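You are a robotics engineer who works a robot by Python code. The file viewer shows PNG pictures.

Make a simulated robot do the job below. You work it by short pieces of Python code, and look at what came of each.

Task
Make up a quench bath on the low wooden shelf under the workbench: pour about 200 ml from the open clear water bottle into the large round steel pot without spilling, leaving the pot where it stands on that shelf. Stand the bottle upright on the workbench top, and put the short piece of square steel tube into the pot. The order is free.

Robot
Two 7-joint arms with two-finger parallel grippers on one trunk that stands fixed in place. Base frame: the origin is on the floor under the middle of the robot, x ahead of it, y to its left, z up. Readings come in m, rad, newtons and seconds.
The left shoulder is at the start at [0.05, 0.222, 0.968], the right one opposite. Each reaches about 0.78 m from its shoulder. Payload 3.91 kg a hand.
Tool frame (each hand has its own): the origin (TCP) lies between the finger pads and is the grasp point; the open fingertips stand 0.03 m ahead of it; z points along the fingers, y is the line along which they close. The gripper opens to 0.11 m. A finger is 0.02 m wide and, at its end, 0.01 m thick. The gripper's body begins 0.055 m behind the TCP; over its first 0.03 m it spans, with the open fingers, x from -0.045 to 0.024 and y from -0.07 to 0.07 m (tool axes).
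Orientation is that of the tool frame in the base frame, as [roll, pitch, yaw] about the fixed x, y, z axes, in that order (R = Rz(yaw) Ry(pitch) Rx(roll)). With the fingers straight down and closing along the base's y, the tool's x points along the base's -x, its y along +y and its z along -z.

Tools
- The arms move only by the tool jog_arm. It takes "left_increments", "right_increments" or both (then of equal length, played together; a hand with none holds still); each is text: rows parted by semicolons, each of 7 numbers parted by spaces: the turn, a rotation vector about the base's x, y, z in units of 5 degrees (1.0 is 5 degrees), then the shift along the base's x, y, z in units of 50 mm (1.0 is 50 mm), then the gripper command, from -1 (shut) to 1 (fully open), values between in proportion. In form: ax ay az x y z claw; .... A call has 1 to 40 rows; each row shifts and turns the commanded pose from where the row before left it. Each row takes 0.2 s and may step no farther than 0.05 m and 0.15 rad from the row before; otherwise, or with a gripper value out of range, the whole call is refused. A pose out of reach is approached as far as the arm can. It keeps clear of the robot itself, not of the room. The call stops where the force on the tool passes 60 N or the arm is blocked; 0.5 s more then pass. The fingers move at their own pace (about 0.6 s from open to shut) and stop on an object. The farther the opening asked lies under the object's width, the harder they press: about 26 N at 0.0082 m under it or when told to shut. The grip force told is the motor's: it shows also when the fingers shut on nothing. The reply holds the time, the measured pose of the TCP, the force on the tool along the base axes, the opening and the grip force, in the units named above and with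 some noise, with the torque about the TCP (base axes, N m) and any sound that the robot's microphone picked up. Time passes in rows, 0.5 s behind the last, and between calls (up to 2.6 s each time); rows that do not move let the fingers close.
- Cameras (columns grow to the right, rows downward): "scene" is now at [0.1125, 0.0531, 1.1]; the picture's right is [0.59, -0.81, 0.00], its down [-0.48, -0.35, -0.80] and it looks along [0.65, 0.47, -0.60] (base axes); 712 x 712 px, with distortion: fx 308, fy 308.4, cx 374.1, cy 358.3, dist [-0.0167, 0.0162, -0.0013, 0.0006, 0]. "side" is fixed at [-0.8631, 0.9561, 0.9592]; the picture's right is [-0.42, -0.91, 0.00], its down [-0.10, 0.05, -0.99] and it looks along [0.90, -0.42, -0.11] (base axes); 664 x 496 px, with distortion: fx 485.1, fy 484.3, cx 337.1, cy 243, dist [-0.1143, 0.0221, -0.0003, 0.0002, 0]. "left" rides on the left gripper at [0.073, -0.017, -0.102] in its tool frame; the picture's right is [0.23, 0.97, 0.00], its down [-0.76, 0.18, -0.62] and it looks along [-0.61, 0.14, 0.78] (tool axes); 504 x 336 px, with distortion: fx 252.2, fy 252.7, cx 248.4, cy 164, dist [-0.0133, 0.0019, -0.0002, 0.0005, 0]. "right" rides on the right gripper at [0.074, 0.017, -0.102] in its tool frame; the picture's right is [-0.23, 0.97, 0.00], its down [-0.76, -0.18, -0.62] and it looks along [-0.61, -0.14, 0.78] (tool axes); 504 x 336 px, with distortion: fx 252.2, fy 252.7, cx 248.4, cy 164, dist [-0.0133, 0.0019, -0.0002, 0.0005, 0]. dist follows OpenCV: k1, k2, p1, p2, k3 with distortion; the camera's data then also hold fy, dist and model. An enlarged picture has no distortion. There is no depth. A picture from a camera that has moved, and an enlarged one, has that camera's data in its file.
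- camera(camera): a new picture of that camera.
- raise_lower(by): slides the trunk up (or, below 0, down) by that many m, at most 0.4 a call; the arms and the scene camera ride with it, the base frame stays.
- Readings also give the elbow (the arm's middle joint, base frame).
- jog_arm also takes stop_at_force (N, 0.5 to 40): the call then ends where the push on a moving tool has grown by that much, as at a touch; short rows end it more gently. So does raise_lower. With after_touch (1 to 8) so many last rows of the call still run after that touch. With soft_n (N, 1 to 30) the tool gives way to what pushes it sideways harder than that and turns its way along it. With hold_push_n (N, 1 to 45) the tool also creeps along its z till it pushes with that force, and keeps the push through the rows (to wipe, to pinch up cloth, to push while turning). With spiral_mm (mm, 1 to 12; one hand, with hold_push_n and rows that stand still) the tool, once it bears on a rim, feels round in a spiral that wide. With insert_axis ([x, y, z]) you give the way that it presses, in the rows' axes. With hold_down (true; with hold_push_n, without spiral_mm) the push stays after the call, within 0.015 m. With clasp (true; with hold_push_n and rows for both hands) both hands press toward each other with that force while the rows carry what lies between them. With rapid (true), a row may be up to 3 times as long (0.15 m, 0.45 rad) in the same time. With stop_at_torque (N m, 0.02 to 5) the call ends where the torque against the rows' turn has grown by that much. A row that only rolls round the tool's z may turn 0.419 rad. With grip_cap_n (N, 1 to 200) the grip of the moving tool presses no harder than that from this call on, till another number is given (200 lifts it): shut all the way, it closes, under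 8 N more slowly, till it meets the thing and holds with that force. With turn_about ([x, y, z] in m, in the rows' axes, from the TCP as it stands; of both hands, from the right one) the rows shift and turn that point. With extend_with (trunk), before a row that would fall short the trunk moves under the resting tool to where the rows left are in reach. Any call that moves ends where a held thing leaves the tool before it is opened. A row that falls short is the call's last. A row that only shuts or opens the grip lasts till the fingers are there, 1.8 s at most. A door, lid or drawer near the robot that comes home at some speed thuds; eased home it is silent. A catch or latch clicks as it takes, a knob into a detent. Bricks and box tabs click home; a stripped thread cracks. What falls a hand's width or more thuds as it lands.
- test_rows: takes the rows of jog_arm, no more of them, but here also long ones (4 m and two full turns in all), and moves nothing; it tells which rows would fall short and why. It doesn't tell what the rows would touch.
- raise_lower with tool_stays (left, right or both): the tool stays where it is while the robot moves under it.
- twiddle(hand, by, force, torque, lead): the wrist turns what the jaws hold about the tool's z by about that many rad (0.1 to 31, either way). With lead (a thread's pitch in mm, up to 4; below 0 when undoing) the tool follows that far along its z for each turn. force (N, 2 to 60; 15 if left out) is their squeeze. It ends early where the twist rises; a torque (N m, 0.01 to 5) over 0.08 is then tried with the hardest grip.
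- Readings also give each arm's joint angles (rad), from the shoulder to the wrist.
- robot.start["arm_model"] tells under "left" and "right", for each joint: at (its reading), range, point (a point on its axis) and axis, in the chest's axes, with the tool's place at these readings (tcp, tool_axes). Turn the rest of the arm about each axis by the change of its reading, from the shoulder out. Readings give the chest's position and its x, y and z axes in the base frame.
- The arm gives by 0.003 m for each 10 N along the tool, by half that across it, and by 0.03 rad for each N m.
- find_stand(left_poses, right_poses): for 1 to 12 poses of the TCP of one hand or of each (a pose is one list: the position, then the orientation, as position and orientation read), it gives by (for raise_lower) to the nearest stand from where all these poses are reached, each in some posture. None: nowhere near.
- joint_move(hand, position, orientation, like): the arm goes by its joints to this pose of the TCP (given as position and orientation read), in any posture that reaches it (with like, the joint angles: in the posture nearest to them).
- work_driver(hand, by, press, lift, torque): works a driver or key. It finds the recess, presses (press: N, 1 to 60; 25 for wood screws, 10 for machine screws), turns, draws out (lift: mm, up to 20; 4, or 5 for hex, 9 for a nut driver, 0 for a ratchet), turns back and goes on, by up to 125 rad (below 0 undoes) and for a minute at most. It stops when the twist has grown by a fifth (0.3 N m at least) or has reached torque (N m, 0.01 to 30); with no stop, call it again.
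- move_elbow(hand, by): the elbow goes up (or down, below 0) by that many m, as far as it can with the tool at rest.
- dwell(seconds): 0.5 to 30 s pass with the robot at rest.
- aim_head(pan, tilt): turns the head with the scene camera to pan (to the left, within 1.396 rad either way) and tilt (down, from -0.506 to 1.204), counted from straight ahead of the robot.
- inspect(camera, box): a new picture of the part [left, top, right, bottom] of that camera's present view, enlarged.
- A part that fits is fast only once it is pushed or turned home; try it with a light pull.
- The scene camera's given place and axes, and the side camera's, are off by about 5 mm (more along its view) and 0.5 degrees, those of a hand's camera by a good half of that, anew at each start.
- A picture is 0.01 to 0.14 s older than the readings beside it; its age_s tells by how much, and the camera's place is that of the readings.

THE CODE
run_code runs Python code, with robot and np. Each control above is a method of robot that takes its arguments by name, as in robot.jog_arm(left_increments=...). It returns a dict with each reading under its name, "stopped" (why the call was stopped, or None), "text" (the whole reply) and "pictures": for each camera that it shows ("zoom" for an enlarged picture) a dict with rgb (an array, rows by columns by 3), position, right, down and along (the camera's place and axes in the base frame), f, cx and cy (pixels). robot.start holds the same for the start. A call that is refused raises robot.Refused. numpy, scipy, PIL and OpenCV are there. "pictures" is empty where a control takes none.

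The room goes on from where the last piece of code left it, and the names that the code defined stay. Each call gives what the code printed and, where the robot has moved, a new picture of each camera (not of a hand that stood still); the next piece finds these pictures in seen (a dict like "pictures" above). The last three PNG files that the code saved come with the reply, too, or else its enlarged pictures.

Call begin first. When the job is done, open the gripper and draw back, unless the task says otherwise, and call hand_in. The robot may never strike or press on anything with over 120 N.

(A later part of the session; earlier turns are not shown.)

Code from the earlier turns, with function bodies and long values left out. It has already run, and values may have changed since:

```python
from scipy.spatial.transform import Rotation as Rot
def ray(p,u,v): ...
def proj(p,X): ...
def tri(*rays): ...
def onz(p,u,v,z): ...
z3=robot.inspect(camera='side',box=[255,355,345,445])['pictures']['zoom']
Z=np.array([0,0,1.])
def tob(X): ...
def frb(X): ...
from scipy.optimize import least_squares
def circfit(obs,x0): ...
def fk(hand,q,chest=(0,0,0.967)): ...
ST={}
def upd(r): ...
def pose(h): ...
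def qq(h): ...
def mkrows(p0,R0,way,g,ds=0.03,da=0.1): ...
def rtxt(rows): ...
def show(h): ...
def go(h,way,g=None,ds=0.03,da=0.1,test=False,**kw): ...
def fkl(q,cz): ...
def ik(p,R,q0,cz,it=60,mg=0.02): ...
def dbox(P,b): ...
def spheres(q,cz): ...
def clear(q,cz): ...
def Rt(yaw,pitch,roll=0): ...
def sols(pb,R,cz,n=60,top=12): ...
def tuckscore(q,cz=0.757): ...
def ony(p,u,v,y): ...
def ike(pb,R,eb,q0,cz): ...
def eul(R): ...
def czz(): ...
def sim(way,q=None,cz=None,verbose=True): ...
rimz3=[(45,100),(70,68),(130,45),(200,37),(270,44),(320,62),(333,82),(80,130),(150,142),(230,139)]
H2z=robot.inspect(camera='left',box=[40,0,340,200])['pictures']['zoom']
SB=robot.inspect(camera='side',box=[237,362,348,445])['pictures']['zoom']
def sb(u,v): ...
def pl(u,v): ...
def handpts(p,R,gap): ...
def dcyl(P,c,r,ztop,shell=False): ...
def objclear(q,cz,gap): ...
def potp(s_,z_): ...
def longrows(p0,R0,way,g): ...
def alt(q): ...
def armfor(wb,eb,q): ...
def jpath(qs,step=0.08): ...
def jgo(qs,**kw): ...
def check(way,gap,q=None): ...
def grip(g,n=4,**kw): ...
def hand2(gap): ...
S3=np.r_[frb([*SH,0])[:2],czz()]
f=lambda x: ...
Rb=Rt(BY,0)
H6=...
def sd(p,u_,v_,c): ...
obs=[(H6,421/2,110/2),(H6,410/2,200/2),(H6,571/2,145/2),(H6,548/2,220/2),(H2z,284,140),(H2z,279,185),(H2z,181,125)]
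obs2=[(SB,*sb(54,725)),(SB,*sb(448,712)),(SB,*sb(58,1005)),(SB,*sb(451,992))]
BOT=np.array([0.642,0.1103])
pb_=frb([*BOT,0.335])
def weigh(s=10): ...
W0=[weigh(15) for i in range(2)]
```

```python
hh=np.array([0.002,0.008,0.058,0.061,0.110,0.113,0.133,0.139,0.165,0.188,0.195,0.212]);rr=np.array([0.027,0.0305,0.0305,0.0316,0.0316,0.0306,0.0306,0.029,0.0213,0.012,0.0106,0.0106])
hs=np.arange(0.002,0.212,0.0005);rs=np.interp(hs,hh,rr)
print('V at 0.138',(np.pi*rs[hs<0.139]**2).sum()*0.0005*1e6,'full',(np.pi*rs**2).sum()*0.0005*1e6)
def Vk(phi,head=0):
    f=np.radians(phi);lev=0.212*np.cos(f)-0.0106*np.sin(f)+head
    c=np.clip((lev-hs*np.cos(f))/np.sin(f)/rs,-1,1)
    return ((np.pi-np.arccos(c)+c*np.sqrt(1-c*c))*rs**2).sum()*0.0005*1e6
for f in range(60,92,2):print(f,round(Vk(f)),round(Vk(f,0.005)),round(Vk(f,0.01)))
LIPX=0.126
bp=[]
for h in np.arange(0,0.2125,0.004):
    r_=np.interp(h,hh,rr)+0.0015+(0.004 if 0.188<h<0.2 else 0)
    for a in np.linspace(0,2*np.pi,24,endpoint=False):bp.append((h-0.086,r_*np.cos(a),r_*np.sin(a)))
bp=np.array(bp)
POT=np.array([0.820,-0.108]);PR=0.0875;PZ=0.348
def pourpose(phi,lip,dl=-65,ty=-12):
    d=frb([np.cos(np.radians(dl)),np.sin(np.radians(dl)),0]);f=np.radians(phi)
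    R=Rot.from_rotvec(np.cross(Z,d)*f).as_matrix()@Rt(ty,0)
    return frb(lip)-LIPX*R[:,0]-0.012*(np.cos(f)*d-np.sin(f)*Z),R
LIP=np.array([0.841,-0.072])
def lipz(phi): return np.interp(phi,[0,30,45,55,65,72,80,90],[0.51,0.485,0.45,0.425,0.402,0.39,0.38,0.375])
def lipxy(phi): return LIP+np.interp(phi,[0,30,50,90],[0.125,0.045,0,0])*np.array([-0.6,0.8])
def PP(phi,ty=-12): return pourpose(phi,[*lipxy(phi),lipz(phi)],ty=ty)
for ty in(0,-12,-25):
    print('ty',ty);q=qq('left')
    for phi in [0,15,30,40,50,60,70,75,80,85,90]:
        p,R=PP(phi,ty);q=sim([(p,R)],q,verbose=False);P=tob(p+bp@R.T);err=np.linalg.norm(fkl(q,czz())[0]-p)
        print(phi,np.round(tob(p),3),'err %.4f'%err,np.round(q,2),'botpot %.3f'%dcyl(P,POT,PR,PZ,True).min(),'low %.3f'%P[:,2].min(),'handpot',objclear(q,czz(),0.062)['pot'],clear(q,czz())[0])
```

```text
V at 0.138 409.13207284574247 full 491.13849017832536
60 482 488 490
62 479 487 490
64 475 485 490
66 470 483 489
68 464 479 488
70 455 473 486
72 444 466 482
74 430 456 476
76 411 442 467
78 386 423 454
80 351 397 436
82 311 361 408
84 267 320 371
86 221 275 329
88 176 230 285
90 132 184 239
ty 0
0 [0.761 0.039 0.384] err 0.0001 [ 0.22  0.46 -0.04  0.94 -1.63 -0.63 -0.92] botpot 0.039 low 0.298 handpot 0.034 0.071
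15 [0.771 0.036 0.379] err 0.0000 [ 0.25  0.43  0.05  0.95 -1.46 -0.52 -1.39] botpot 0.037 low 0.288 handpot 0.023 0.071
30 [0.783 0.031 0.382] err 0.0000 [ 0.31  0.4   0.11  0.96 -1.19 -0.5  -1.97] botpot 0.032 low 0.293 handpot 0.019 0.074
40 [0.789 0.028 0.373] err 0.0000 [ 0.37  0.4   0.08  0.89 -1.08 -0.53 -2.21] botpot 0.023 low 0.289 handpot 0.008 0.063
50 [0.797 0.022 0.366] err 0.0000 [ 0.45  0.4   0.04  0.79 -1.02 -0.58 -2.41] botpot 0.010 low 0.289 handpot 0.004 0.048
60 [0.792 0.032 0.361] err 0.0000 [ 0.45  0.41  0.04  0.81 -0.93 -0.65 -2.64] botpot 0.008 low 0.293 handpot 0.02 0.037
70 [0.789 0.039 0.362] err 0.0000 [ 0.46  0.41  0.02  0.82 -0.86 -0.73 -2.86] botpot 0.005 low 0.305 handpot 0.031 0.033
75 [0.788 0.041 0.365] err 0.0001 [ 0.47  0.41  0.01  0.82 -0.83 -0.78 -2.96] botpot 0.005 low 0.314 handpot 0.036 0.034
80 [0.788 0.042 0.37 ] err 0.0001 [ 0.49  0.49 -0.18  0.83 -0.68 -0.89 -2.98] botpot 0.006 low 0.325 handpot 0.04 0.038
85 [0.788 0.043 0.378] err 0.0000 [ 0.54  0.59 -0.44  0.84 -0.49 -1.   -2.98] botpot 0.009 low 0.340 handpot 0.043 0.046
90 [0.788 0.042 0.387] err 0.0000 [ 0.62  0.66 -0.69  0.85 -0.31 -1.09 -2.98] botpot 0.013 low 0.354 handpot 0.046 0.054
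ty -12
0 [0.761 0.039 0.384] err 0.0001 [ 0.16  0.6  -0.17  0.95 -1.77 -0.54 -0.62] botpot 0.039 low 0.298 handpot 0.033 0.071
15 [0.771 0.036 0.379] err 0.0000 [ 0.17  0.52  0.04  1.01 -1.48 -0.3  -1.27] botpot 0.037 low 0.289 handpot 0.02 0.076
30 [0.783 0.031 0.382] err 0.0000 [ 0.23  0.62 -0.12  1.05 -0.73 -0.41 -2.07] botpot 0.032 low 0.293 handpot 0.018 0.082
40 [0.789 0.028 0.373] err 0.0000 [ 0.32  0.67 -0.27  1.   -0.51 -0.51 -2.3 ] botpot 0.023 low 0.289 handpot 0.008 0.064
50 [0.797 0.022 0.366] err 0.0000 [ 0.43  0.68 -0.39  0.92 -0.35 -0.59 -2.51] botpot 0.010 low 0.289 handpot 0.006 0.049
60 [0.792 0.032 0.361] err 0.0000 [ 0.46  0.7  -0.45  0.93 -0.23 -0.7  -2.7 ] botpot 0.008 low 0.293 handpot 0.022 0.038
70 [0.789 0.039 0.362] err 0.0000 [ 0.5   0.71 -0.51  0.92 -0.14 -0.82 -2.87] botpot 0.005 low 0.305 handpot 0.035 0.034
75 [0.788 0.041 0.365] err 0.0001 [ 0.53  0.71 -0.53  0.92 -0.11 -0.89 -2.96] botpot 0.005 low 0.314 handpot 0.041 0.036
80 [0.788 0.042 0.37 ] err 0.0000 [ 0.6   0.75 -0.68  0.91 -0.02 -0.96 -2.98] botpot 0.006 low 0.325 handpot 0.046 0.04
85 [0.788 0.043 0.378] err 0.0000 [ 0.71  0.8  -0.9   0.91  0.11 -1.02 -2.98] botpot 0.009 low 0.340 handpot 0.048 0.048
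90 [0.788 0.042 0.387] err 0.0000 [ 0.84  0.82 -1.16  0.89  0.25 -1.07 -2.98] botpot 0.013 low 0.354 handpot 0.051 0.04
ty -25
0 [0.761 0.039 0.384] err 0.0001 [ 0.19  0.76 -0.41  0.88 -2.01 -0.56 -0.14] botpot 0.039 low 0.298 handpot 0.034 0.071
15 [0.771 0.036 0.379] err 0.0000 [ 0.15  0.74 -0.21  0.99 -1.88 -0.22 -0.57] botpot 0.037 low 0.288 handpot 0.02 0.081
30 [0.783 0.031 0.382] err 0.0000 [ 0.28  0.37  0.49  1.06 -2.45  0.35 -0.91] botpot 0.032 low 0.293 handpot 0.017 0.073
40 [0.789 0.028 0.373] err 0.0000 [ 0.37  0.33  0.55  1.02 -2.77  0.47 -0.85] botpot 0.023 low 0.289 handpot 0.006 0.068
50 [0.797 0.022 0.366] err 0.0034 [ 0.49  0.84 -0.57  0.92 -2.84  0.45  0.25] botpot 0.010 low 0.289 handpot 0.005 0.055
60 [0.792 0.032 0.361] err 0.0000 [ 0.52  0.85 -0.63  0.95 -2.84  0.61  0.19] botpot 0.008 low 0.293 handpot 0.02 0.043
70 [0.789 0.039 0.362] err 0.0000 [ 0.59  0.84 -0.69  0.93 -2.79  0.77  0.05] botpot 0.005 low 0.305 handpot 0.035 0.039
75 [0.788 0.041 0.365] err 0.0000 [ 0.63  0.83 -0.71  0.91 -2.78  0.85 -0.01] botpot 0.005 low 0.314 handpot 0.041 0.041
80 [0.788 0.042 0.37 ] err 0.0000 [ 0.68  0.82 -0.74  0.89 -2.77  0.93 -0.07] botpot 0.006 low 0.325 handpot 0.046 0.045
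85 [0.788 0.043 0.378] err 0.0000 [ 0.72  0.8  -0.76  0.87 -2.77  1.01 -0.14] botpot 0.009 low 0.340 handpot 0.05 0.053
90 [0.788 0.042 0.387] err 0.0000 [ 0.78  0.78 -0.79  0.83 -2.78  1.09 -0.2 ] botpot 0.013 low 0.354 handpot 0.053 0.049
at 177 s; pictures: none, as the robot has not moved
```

```python
def lipz(phi): return np.interp(phi,[0,30,45,55,65,72,76,80,85,90],[0.53,0.515,0.485,0.455,0.427,0.411,0.404,0.397,0.390,0.386])
for dl in(-60,-70,-80,-90):
    d2=np.array([np.cos(np.radians(dl)),np.sin(np.radians(dl))]);h2=np.array([-d2[1],d2[0]]);lp=POT+0.030*h2-0.012*d2
    for psi in(0,10,20,30):
        ty=dl+90-psi;out=[]
        q=np.array([0.4,0.6,-0.3,0.9,-1.0,-0.7,-2.3])
        for phi in(50,70,80,90):
            p,R=pourpose(phi,[*lp,lipz(phi)],dl,ty);q,ok=ike(tob(p),R,[0.43,0.17,0.57],q,czz())
            wd=np.linalg.norm(p-0.19*R[:,2]-S3);out.append('%d:%s wd%.3f q5 %.1f q6 %.1f q7 %.2f bp%.3f hp%.3f'%(phi,'ok' if ok else 'NO',wd,q[4],q[5],q[6],dcyl(tob(p+bp@R.T),POT,PR,PZ,True).min(),objclear(q,czz(),0.062)['pot']))
        print(dl,psi,np.round(lp,3),' | '.join(out))
```

```text
-60 0 [ 0.84  -0.083] 50:NO wd0.600 q5 -1.3 q6 -1.1 q7 -1.78 bp0.026 hp0.001 | 70:NO wd0.597 q5 -1.0 q6 -1.1 q7 -2.08 bp0.019 hp0.011 | 80:NO wd0.593 q5 -0.8 q6 -1.1 q7 -2.24 bp0.016 hp0.022 | 90:ok wd0.586 q5 -0.6 q6 -1.2 q7 -2.43 bp0.019 hp0.029
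-60 10 [ 0.84  -0.083] 50:ok wd0.573 q5 -0.5 q6 -1.1 q7 -1.92 bp0.026 hp0.003 | 70:ok wd0.572 q5 -0.5 q6 -1.2 q7 -2.25 bp0.019 hp0.011 | 80:ok wd0.571 q5 -0.4 q6 -1.2 q7 -2.45 bp0.016 hp0.023 | 90:ok wd0.568 q5 -0.4 q6 -1.3 q7 -2.67 bp0.020 hp0.032
-60 20 [ 0.84  -0.083] 50:ok wd0.549 q5 -0.4 q6 -1.1 q7 -2.07 bp0.026 hp0.010 | 70:ok wd0.552 q5 -0.3 q6 -1.1 q7 -2.43 bp0.019 hp0.019 | 80:ok wd0.553 q5 -0.3 q6 -1.2 q7 -2.63 bp0.016 hp0.028 | 90:ok wd0.555 q5 -0.3 q6 -1.2 q7 -2.85 bp0.019 hp0.035
-60 30 [ 0.84  -0.083] 50:ok wd0.532 q5 -0.3 q6 -0.9 q7 -2.24 bp0.026 hp0.012 | 70:ok wd0.537 q5 -0.2 q6 -1.1 q7 -2.62 bp0.019 hp0.023 | 80:ok wd0.542 q5 -0.2 q6 -1.1 q7 -2.82 bp0.016 hp0.033 | 90:ok wd0.547 q5 -0.1 q6 -1.2 q7 -2.98 bp0.019 hp0.041
-70 0 [ 0.844 -0.086] 50:NO wd0.594 q5 -1.3 q6 -0.9 q7 -1.68 bp0.026 hp0.002 | 70:NO wd0.594 q5 -1.1 q6 -1.0 q7 -1.97 bp0.019 hp0.008 | 80:NO wd0.590 q5 -0.9 q6 -1.0 q7 -2.13 bp0.016 hp0.020 | 90:NO wd0.583 q5 -2.8 q6 -0.9 q7 -2.27 bp0.019 hp0.028
-70 10 [ 0.844 -0.086] 50:ok wd0.570 q5 -0.7 q6 -1.0 q7 -1.88 bp0.026 hp0.003 | 70:ok wd0.571 q5 -0.6 q6 -1.0 q7 -2.22 bp0.019 hp0.011 | 80:ok wd0.569 q5 -0.6 q6 -1.0 q7 -2.43 bp0.016 hp0.023 | 90:ok wd0.565 q5 -0.5 q6 -1.1 q7 -2.67 bp0.020 hp0.032
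-70 20 [ 0.844 -0.086] 50:ok wd0.551 q5 -0.6 q6 -0.8 q7 -2.07 bp0.026 hp0.010 | 70:ok wd0.553 q5 -0.4 q6 -0.9 q7 -2.46 bp0.019 hp0.019 | 80:ok wd0.553 q5 -0.4 q6 -1.0 q7 -2.68 bp0.016 hp0.028 | 90:ok wd0.553 q5 -0.4 q6 -1.0 q7 -2.90 bp0.019 hp0.035
-70 30 [ 0.844 -0.086] 50:ok wd0.538 q5 -0.4 q6 -0.7 q7 -2.33 bp0.026 hp0.012 | 70:ok wd0.542 q5 -0.2 q6 -0.8 q7 -2.75 bp0.019 hp0.023 | 80:ok wd0.544 q5 -0.2 q6 -0.9 q7 -2.95 bp0.016 hp0.033 | 90:ok wd0.547 q5 0.0 q6 -1.0 q7 -2.98 bp0.019 hp0.041
-80 0 [ 0.847 -0.091] 50:NO wd0.595 q5 -1.3 q6 -0.8 q7 -1.52 bp0.026 hp0.002 | 70:NO wd0.597 q5 -1.1 q6 -0.8 q7 -1.80 bp0.019 hp0.009 | 80:NO wd0.594 q5 -0.9 q6 -0.8 q7 -1.96 bp0.016 hp0.022 | 90:ok wd0.587 q5 -0.8 q6 -0.8 q7 -2.15 bp0.019 hp0.030
-80 10 [ 0.847 -0.091] 50:ok wd0.574 q5 -0.9 q6 -0.7 q7 -1.76 bp0.026 hp0.003 | 70:ok wd0.577 q5 -0.8 q6 -0.7 q7 -2.11 bp0.019 hp0.011 | 80:ok wd0.574 q5 -0.8 q6 -0.8 q7 -2.34 bp0.016 hp0.023 | 90:ok wd0.570 q5 -0.7 q6 -0.8 q7 -2.61 bp0.020 hp0.032
-80 20 [ 0.847 -0.091] 50:ok wd0.560 q5 -0.7 q6 -0.5 q7 -2.02 bp0.026 hp0.010 | 70:ok wd0.562 q5 -0.6 q6 -0.6 q7 -2.46 bp0.019 hp0.019 | 80:ok wd0.561 q5 -0.5 q6 -0.7 q7 -2.71 bp0.016 hp0.028 | 90:ok wd0.559 q5 -0.5 q6 -0.8 q7 -2.96 bp0.019 hp0.035
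-80 30 [ 0.847 -0.091] 50:ok wd0.553 q5 -0.4 q6 -0.4 q7 -2.48 bp0.026 hp0.012 | 70:ok wd0.555 q5 -0.2 q6 -0.5 q7 -2.93 bp0.019 hp0.023 | 80:ok wd0.555 q5 -0.1 q6 -0.7 q7 -2.98 bp0.016 hp0.033 | 90:ok wd0.554 q5 0.1 q6 -0.8 q7 -2.98 bp0.019 hp0.041
-90 0 [ 0.85  -0.096] 50:NO wd0.602 q5 -1.6 q6 -0.7 q7 -1.30 bp0.026 hp0.004 | 70:NO wd0.608 q5 -1.3 q6 -0.7 q7 -1.58 bp0.019 hp0.012 | 80:NO wd0.605 q5 -1.1 q6 -0.7 q7 -1.74 bp0.016 hp0.025 | 90:NO wd0.598 q5 -0.9 q6 -0.7 q7 -1.92 bp0.019 hp0.033
-90 10 [ 0.85  -0.096] 50:ok wd0.586 q5 -1.4 q6 -0.5 q7 -1.26 bp0.026 hp0.003 | 70:NO wd0.590 q5 -1.2 q6 -0.5 q7 -1.58 bp0.019 hp0.012 | 80:ok wd0.587 q5 -1.1 q6 -0.5 q7 -1.81 bp0.016 hp0.023 | 90:NO wd0.581 q5 0.2 q6 -0.5 q7 -1.93 bp0.020 hp0.030
-90 20 [ 0.85  -0.096] 50:ok wd0.576 q5 -1.3 q6 -0.3 q7 -1.56 bp0.026 hp0.010 | 70:ok wd0.578 q5 -1.0 q6 -0.3 q7 -2.22 bp0.019 hp0.019 | 80:ok wd0.576 q5 -0.7 q6 -0.4 q7 -2.61 bp0.016 hp0.028 | 90:ok wd0.571 q5 -0.6 q6 -0.5 q7 -2.96 bp0.019 hp0.035
-90 30 [ 0.85  -0.096] 50:ok wd0.574 q5 -0.1 q6 -0.0 q7 -2.80 bp0.026 hp0.012 | 70:ok wd0.574 q5 -0.1 q6 -0.2 q7 -2.98 bp0.019 hp0.023 | 80:ok wd0.572 q5 0.0 q6 -0.3 q7 -2.98 bp0.016 hp0.033 | 90:ok wd0.569 q5 0.2 q6 -0.5 q7 -2.98 bp0.019 hp0.041
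at 177 s; pictures: none, as the robot has not moved
```

```python
DL=-65;TYP=7
d2=np.array([np.cos(np.radians(DL)),np.sin(np.radians(DL))]);h2=np.array([-d2[1],d2[0]]);LP=POT+0.030*h2-0.014*d2;print(LP)
def lipz(phi): return np.interp(phi,[0,30,45,55,65,72,76,80,85,90],[0.55,0.53,0.495,0.462,0.43,0.41,0.401,0.394,0.387,0.382])
def PP(phi): return pourpose(phi,[*(LP-d2*np.interp(phi,[0,30,50,62],[0.15,0.075,0.025,0])),lipz(phi)],DL,TYP)
q=sim([(frb([0.66,0.10,0.42]),Rt(-5,0))])
for phi in [0,15,30,40,50,55,60,65,70,75,80,85,90]:
    p,R=PP(phi);q=sim([(p,R)],q,verbose=False);P=tob(p+bp@R.T);err=np.linalg.norm(fkl(q,czz())[0]-p)
    print(phi,np.round(tob(p),3),'err %.4f'%err,np.round(q,2),'botpot %.3f'%dcyl(P,POT,PR,PZ,True).min(),'low %.3f'%P[:,2].min(),'handpot',objclear(q,czz(),0.062)['pot'],clear(q,czz()))
way=[(frb([0.66,0.10,0.42]),Rt(-5,0))]+[PP(f) for f in (0,15,30,40,50,55,62,70,75,80,85,90)]
print(robot.test_rows(left_increments=rtxt(longrows(*pose('left'),way,-1)))['text'])
```

```text
[ 0.8413 -0.0826]
True (np.float64(0.077), 'shelf') (np.float64(0.085), 'body') [-0.34  0.5   0.15  1.59 -1.41 -0.6  -1.13] [0.2447 0.2736 0.5072]
0 [0.773 0.064 0.424] err 0.0000 [ 0.2   0.46  0.07  1.08 -1.41 -0.66 -1.22] botpot 0.059 low 0.338 handpot 0.056 (np.float64(0.081), 'body')
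15 [0.775 0.059 0.421] err 0.0000 [ 0.21  0.45  0.09  1.11 -1.24 -0.64 -1.65] botpot 0.070 low 0.331 handpot 0.057 (np.float64(0.08), 'body')
30 [0.779 0.052 0.427] err 0.0000 [ 0.25  0.46  0.07  1.15 -1.03 -0.69 -2.09] botpot 0.074 low 0.338 handpot 0.06 (np.float64(0.08), 'body')
40 [0.782 0.044 0.418] err 0.0001 [ 0.3   0.46  0.02  1.09 -0.98 -0.73 -2.28] botpot 0.065 low 0.334 handpot 0.048 (np.float64(0.08), 'body')
50 [0.787 0.034 0.407] err 0.0000 [ 0.37  0.45 -0.03  1.   -0.96 -0.78 -2.43] botpot 0.050 low 0.330 handpot 0.033 (np.float64(0.078), 'body')
55 [0.789 0.03  0.4  ] err 0.0002 [ 0.41  0.44 -0.05  0.94 -0.96 -0.79 -2.49] botpot 0.041 low 0.327 handpot 0.024 (np.float64(0.077), 'body')
60 [0.791 0.025 0.393] err 0.0000 [ 0.45  0.43 -0.08  0.87 -0.97 -0.81 -2.55] botpot 0.031 low 0.326 handpot 0.016 (np.float64(0.069), 'shelf')
65 [0.791 0.025 0.388] err 0.0001 [ 0.48  0.42 -0.1   0.83 -0.97 -0.82 -2.62] botpot 0.025 low 0.325 handpot 0.014 (np.float64(0.061), 'shelf')
70 [0.789 0.028 0.384] err 0.0000 [ 0.49  0.42 -0.11  0.81 -0.96 -0.85 -2.7 ] botpot 0.020 low 0.327 handpot 0.019 (np.float64(0.055), 'shelf')
75 [0.789 0.03  0.382] err 0.0000 [ 0.5   0.42 -0.12  0.79 -0.95 -0.87 -2.78] botpot 0.015 low 0.331 handpot 0.024 (np.float64(0.052), 'shelf')
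80 [0.788 0.032 0.384] err 0.0001 [ 0.51  0.42 -0.12  0.78 -0.93 -0.9  -2.88] botpot 0.014 low 0.339 handpot 0.029 (np.float64(0.052), 'shelf')
85 [0.788 0.032 0.388] err 0.0001 [ 0.53  0.42 -0.13  0.78 -0.92 -0.93 -2.97] botpot 0.014 low 0.349 handpot 0.033 (np.float64(0.055), 'shelf')
90 [0.788 0.032 0.394] err 0.0002 [ 0.58  0.52 -0.42  0.78 -0.69 -1.05 -2.98] botpot 0.016 low 0.361 handpot 0.036 (np.float64(0.061), 'shelf')
every row is in reach
at 177 s; pictures: scene, side
```

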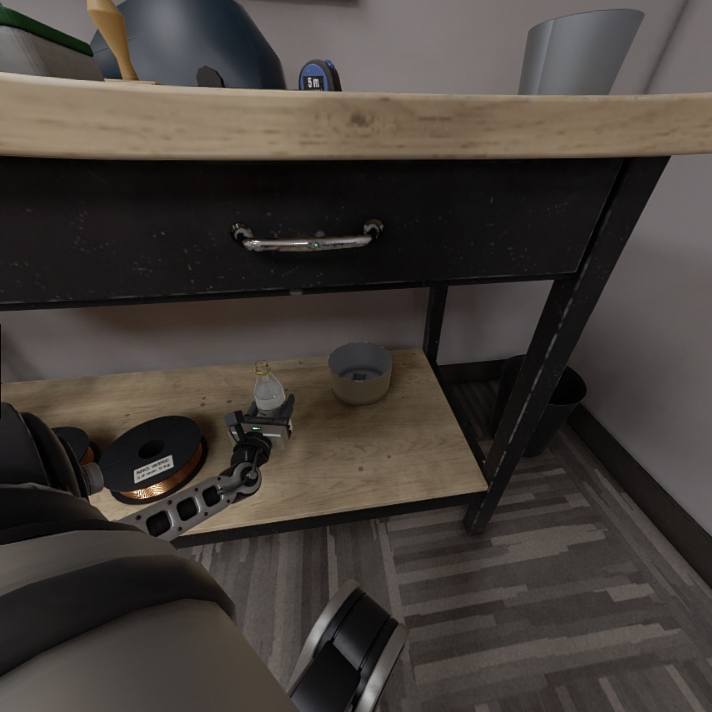

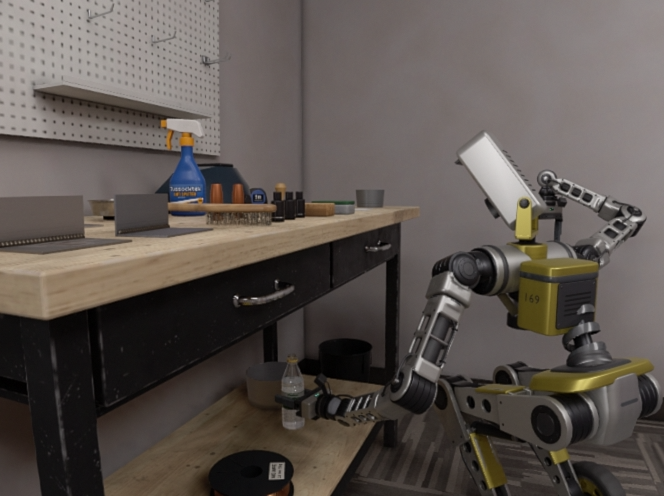

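```python
go('left',[(frb([0.66,0.10,0.42]),Rt(-5,0)),PP(0)],ds=0.012,da=0.04)
upd(robot.move_elbow(hand='left',by=0.565-ST['left_elbow'][2]));show('left')
go('left',[PP(f) for f in(10,20,30,40,50,55,60)],ds=0.008,da=0.04)
print(weigh(5))
Zs=robot.inspect(camera='side',box=[215,335,326,418])['pictures']['zoom']
Zc=robot.inspect(camera='scene',box=[280,300,400,420])['pictures']['zoom']
```

```text
["left joints allow a turn about the tool's z of: [1.92, -4.189]"]
t 180.1 left p [0.5068 0.5865 0.4241] b [0.7726 0.0631 0.4241] zb [0.992  0.1266 0.0023] xb [-0.0021 -0.0018  1.    ] F [-1.2, 0.2, -4.3] gap 0.0611 15.1 q [ 0.206  0.466  0.051  1.073 -1.405 -0.674 -1.211] elb_b [0.3387 0.1655 0.5041] chest [0.0005, 0.0001, 0.7593] stopped None
t 181.4 left p [0.5065 0.588  0.4241] b [0.7734 0.0644 0.4241] zb [0.9918 0.1276 0.0055] xb [-0.0052 -0.0027  1.    ] F [0.6, 0.7, -5.4] gap 0.0611 15.1 q [ 0.316  0.791 -0.6    1.075 -0.946 -0.993 -1.031] elb_b [0.3947 0.2123 0.5561] chest [0.0002, -0.0007, 0.758] stopped None
["left joints allow a turn about the tool's z of: [0.873, -5.585]"]
t 188.1 left p [0.5458 0.5721 0.3937] b [0.7903 0.0255 0.3937] zb [ 0.9248  0.2652 -0.2728] xb [ 0.3717 -0.7831  0.4986] F [0.1, -0.4, -4.3] gap 0.0611 15.7 q [ 0.595  0.689 -0.789  0.876 -0.501 -1.012 -2.285] elb_b [0.4211 0.148  0.5667] chest [0.0003, -0.0007, 0.758] stopped None
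[-0.05  0.01 -4.06]
at 193 s; pictures: scene, left, side, 142_zoom.png, 143_zoom.png
```

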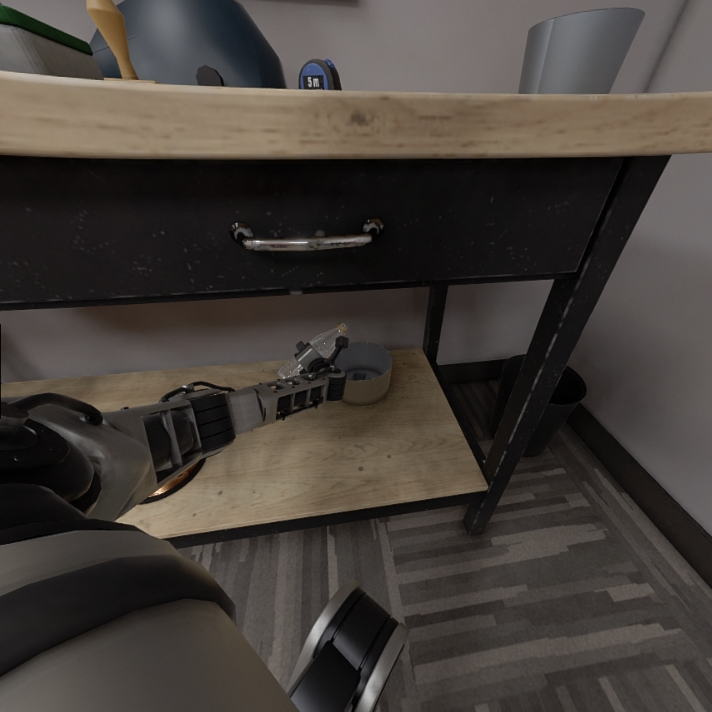

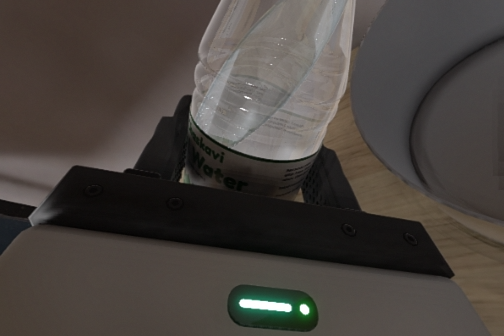

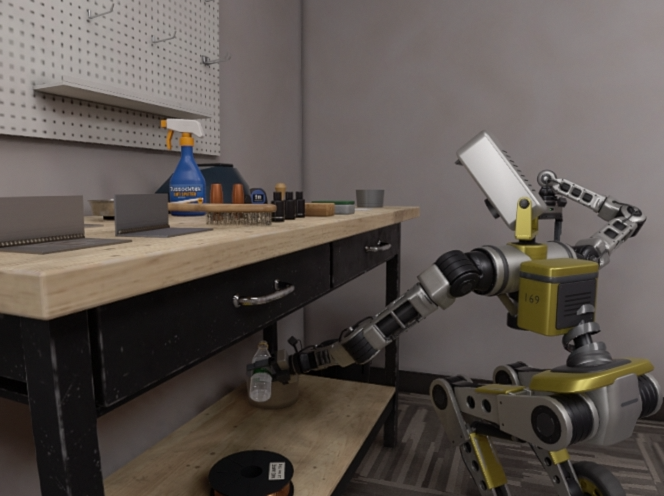

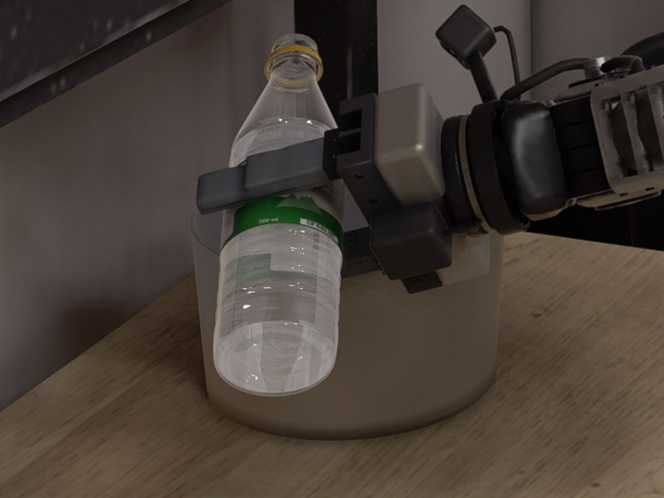

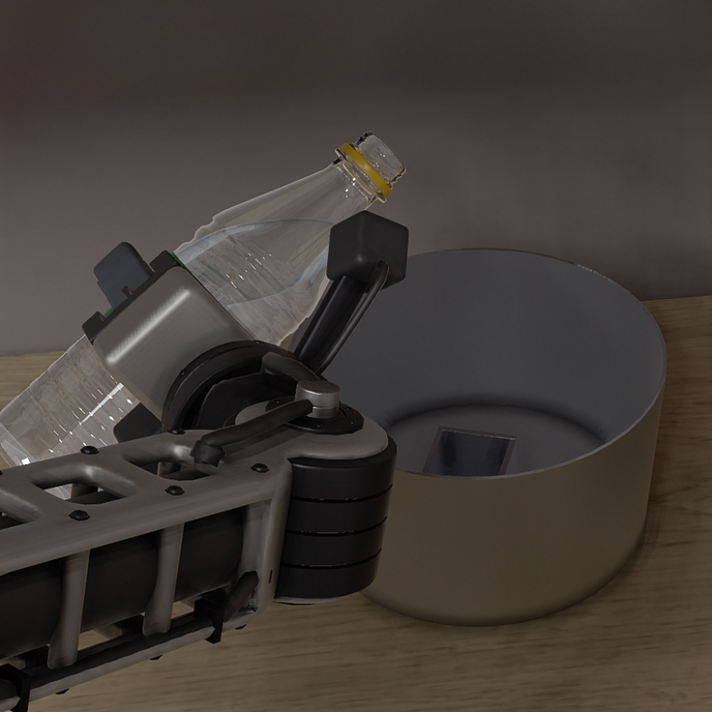

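```python
X,e=tri(ray(Zc,388,152),ray(Zs,295,50));p,R=pose('left');print('mouth',tob(X),e,'pred',tob(p+LIPX*R[:,0]))
x,e=circfit([(Zc,[(410,255),(480,248),(560,260),(630,296),(665,355),(650,410),(600,448),(530,471),(460,477),(400,470)]),(z3,rimz3)],[0.62,0.49,0.35,0.09]);print('pot rim',tob(x[:3]),x[3],e)
go('left',[PP(f) for f in(62,65,70)],ds=0.006,da=0.03)
W1=weigh(10);print(W1)
Zs=robot.inspect(camera='side',box=[215,335,326,418])['pictures']['zoom']
Zc=robot.inspect(camera='scene',box=[280,300,400,420])['pictures']['zoom']
```

```text
mouth [ 0.8263 -0.0667  0.4648] [0.0043, 0.0043] pred [ 0.837  -0.0729  0.4561]
pot rim [ 0.8184 -0.1043  0.3543] 0.0902400484699051 0.009110331477879624
["left joints allow a turn about the tool's z of: [0.698, -5.76]"]
t 194.8 left p [0.5429 0.5735 0.3845] b [0.7892 0.0285 0.3845] zb [ 0.9081  0.3025 -0.2894] xb [ 0.3934 -0.853   0.3429] F [-0.3, -0.1, -4.0] gap 0.0611 15.9 q [ 0.625  0.663 -0.824  0.813 -0.469 -1.026 -2.443] elb_b [0.4217 0.1375 0.5679] chest [0.0003, -0.0007, 0.758] stopped None
[ 0.02 -0.03 -4.15]
at 205 s; pictures: scene, left, side, 147_zoom.png, 148_zoom.png
```

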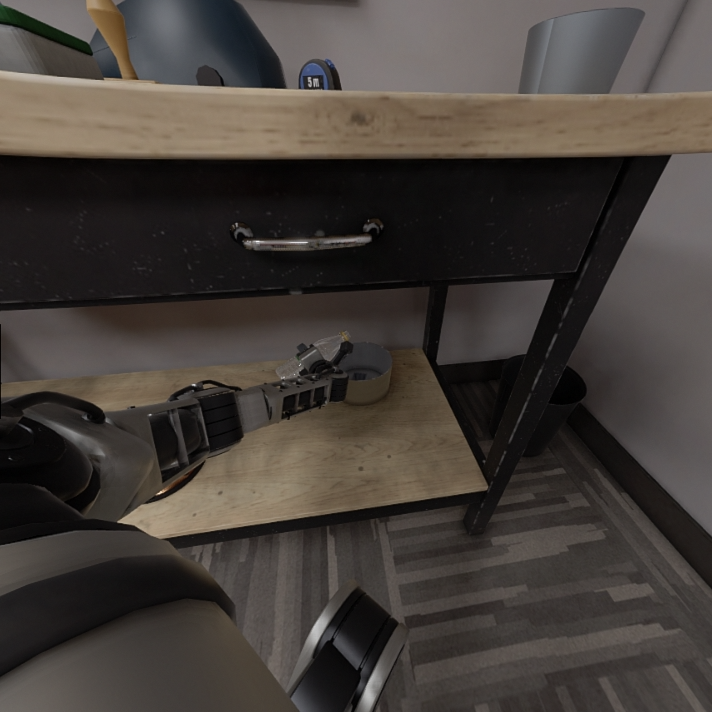

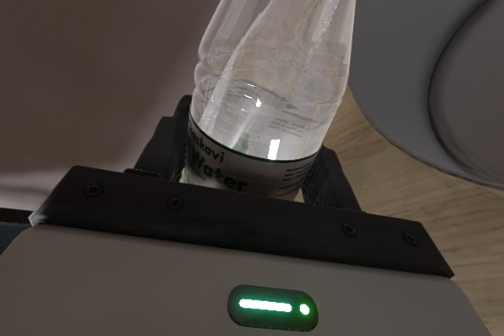

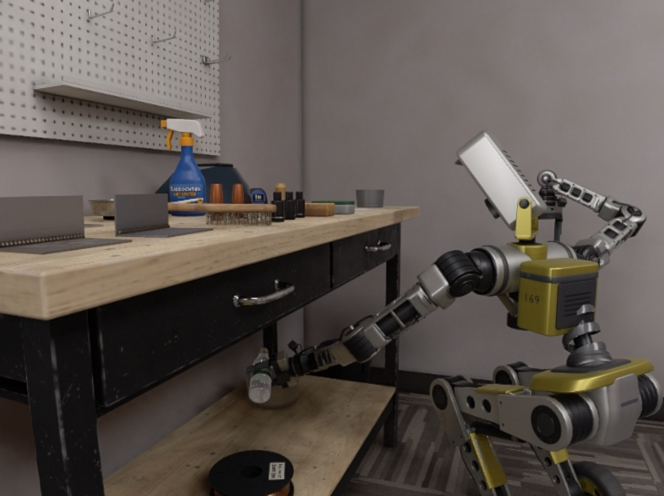

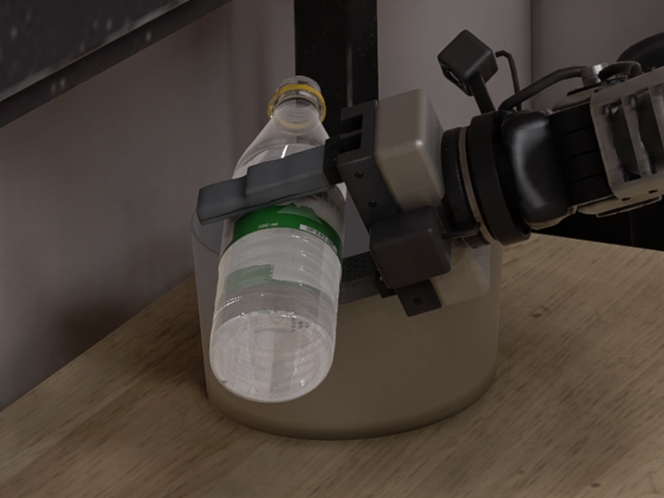

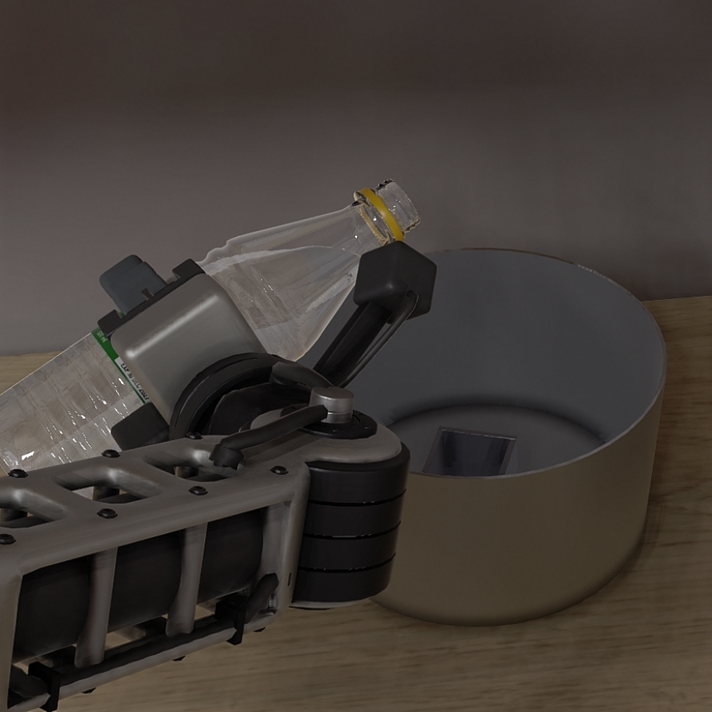

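```python
LP=LP+np.array([0.005,-0.002])
def tilt(): return round(float(np.degrees(np.arccos(pose('left')[1][2,0]))),2)
def pgo(fs,da=0.02,hold=0):
    rows=mkrows(*pose('left'),[PP(f) for f in fs],-1,0.006,da)+[[0,0,0,0,0,0,-1]]*hold
    r=upd(robot.jog_arm(left_increments=rtxt(rows)))
    ex=[l for l in r['text'].split('\n') if not l.startswith(('t:','left_','right_','trunk','chest','head','left joints'))]
    print('t',r['t'],'tilt',tilt(),'F',r['left_force'],ex,r['stopped']);return r
WF=4.13
def ml(s):
    w=weigh(s);v=(WF+w[2])/9.81*1000;print('   t',ST['t'],'poured %.0f'%v,w);return v
pgo([72,75],0.03)
pgo([78,80,82],0.025)
ml(0.5)
Zc=robot.inspect(camera='scene',box=[280,300,400,420])['pictures']['zoom']
ml(0.5)
pgo([76,71],0.06)
ml(1);ml(10)
Zc2=robot.inspect(camera='scene',box=[280,300,400,420])['pictures']['zoom']
Zs=robot.inspect(camera='side',box=[215,335,326,418])['pictures']['zoom']
```

```text
t 206.1 tilt 75.1 F [0.0, 0.5, -4.3] [] None
t 207.9 tilt 81.69 F [0.9, -0.7, -4.8] [] None
   t 208.5 poured 42 [-0.1  -0.25 -3.72]
   t 209.3 poured 62 [-0.14  0.24 -3.52]
t 210.9 tilt 71.09 F [0.5, 0.3, -3.8] [] None
   t 212.0 poured 35 [-0.24  0.05 -3.79]
   t 222.1 poured 46 [-0.02 -0.04 -3.68]
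at 223 s; pictures: scene, left, side, 153_zoom.png, 158_zoom.png, 159_zoom.png
```

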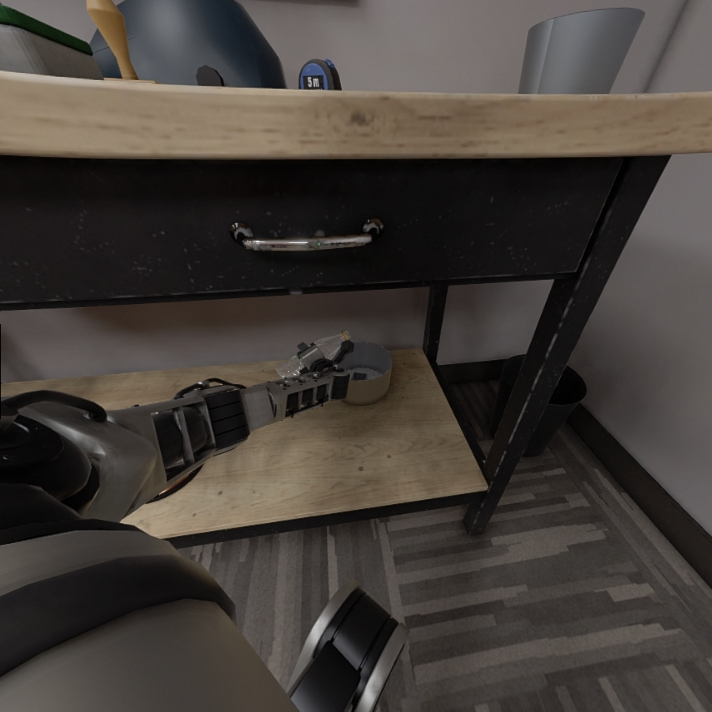

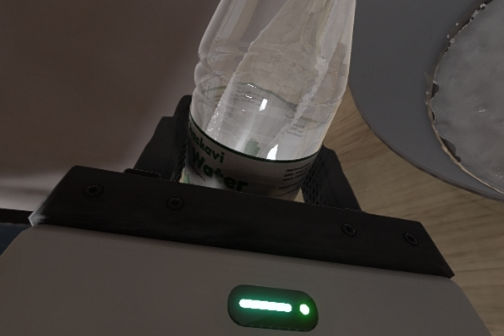

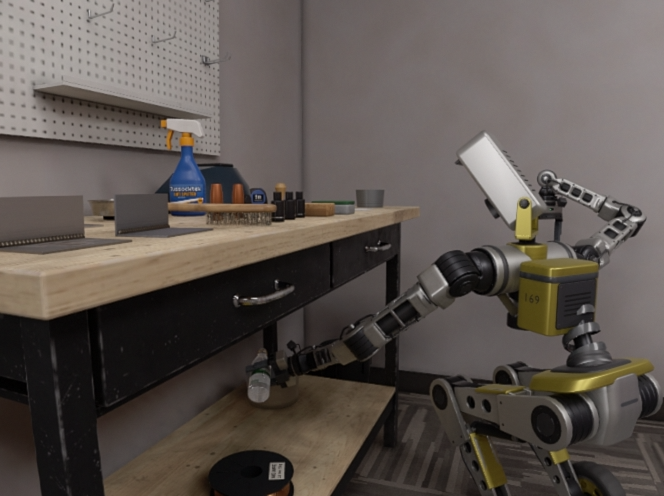

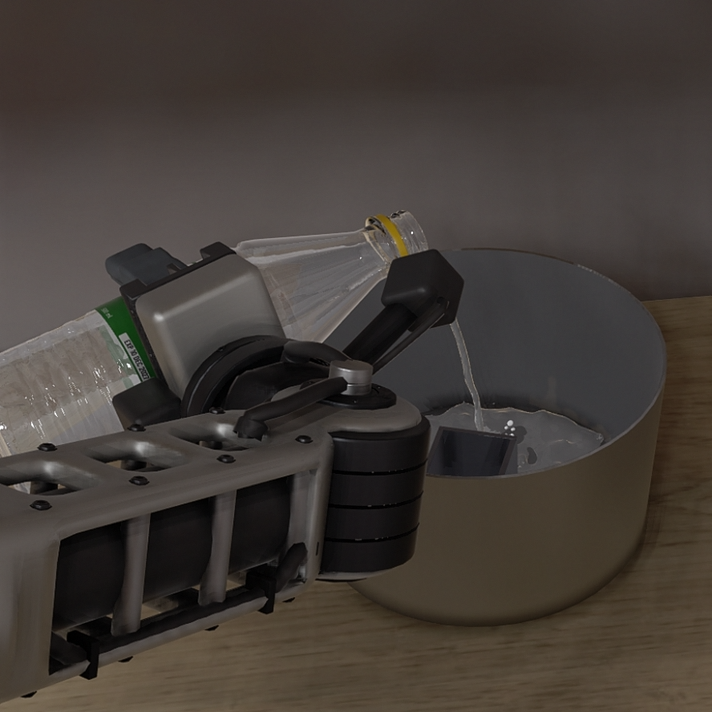

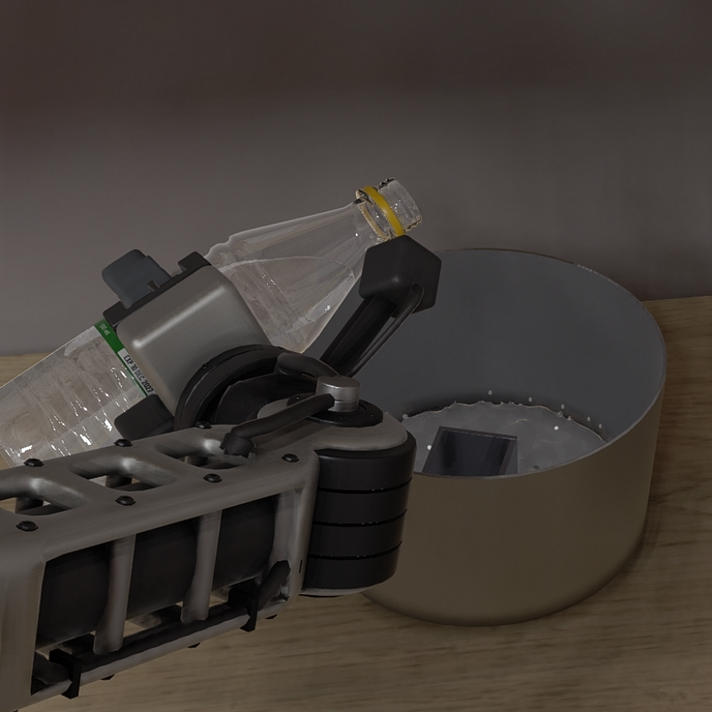

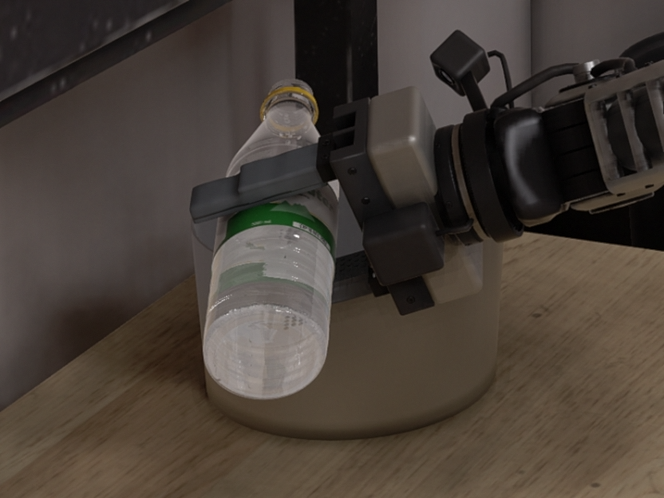

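```python
pgo([75,79],0.04)
pgo([81,83.5],0.025)
hist=[]
for f in [None,84.7,None,85.7,None,86.5,None,None,None,None,None]:
    if f: pgo([f],0.025)
    else:
        hist.append(ml(1.0))
        if hist[-1]>170 or (len(hist)>1 and np.mean(hist[-2:])>152):break
Zc=robot.inspect(camera='scene',box=[280,300,400,420])['pictures']['zoom']
pgo([80,74],0.06)
ml(1);V1=ml(20)
Zc2=robot.inspect(camera='scene',box=[280,300,400,420])['pictures']['zoom']
```

```text
t 226.8 tilt 79.0 F [0.2, 0.3, -3.8] [] None
t 228.0 tilt 83.47 F [-0.8, 0.3, -2.4] [] None
   t 229.1 poured 66 [ 0.05  0.13 -3.48]
t 229.9 tilt 84.84 F [0.4, 0.3, -4.1] [] None
   t 231.0 poured 82 [-0.01 -0.21 -3.33]
t 231.6 tilt 85.87 F [-1.6, 0.4, -2.5] [] None
   t 232.7 poured 120 [ 0.02  0.26 -2.95]
t 233.3 tilt 86.28 F [-0.3, 1.0, -2.9] [] None
   t 234.4 poured 155 [-0.16 -0.18 -2.61]
   t 235.6 poured 141 [ 0.07  0.08 -2.75]
   t 236.7 poured 167 [-0.12  0.11 -2.49]
t 238.2 tilt 74.07 F [0.5, -0.4, -2.3] [] None
   t 239.3 poured 159 [-0.01 -0.08 -2.57]
   t 259.3 poured 160 [-0.02 -0.06 -2.56]
at 259 s; pictures: scene, side, 172_zoom.png, 176_zoom.png
```

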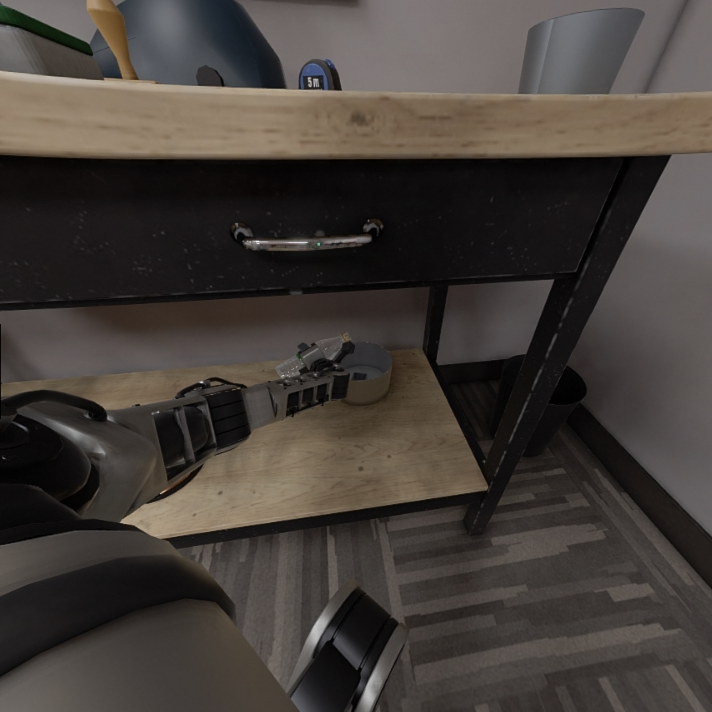

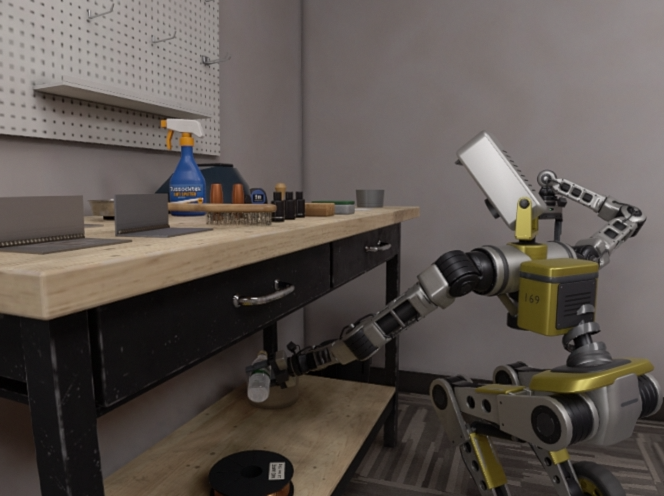

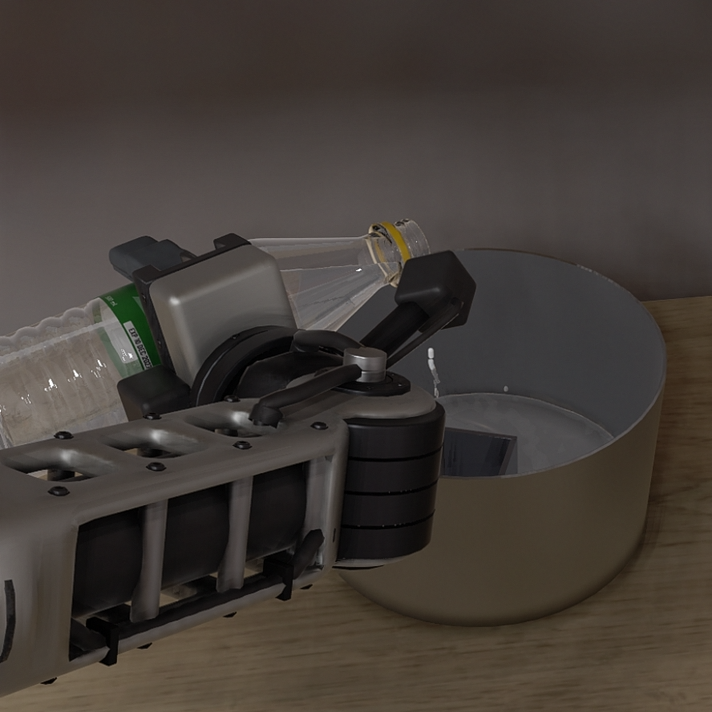

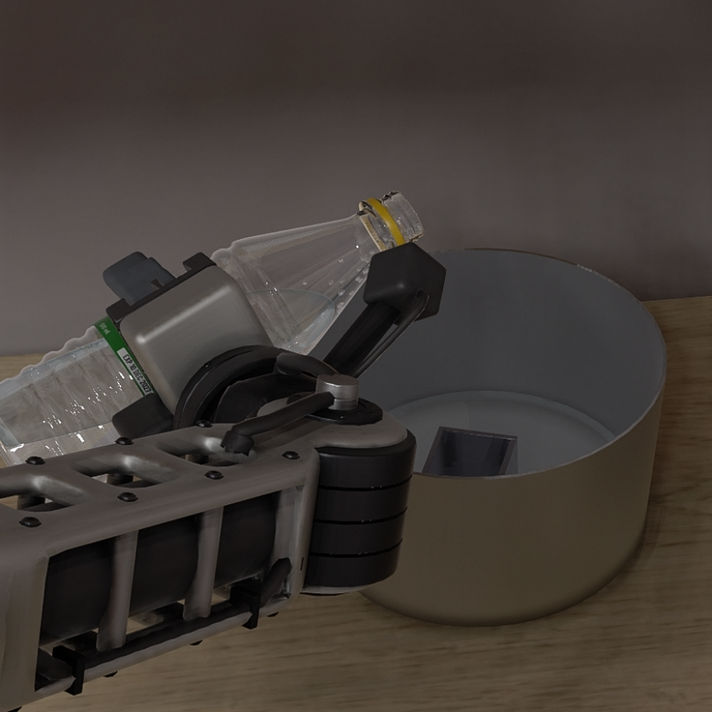

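```python
pgo([80,84],0.04)
pgo([86,88.5],0.03)
ml(1.5)
pgo([82,75],0.06)
ml(1);V2=[ml(20),ml(20)]
Zc2=robot.inspect(camera='scene',box=[280,300,400,420])['pictures']['zoom']
```

```text
t 260.6 tilt 83.87 F [-0.8, -0.4, -2.5] [] None
t 262.0 tilt 88.34 F [0.5, 0.1, -1.9] [] None
   t 263.6 poured 166 [ 0.12  0.09 -2.5 ]
t 265.1 tilt 75.05 F [0.0, -0.6, -2.6] [] None
   t 266.2 poured 194 [ 0.11  0.13 -2.23]
   t 286.2 poured 188 [-0.03  0.01 -2.29]
   t 306.2 poured 191 [ 0.01  0.04 -2.26]
at 306 s; pictures: scene, side, 185_zoom.png
```

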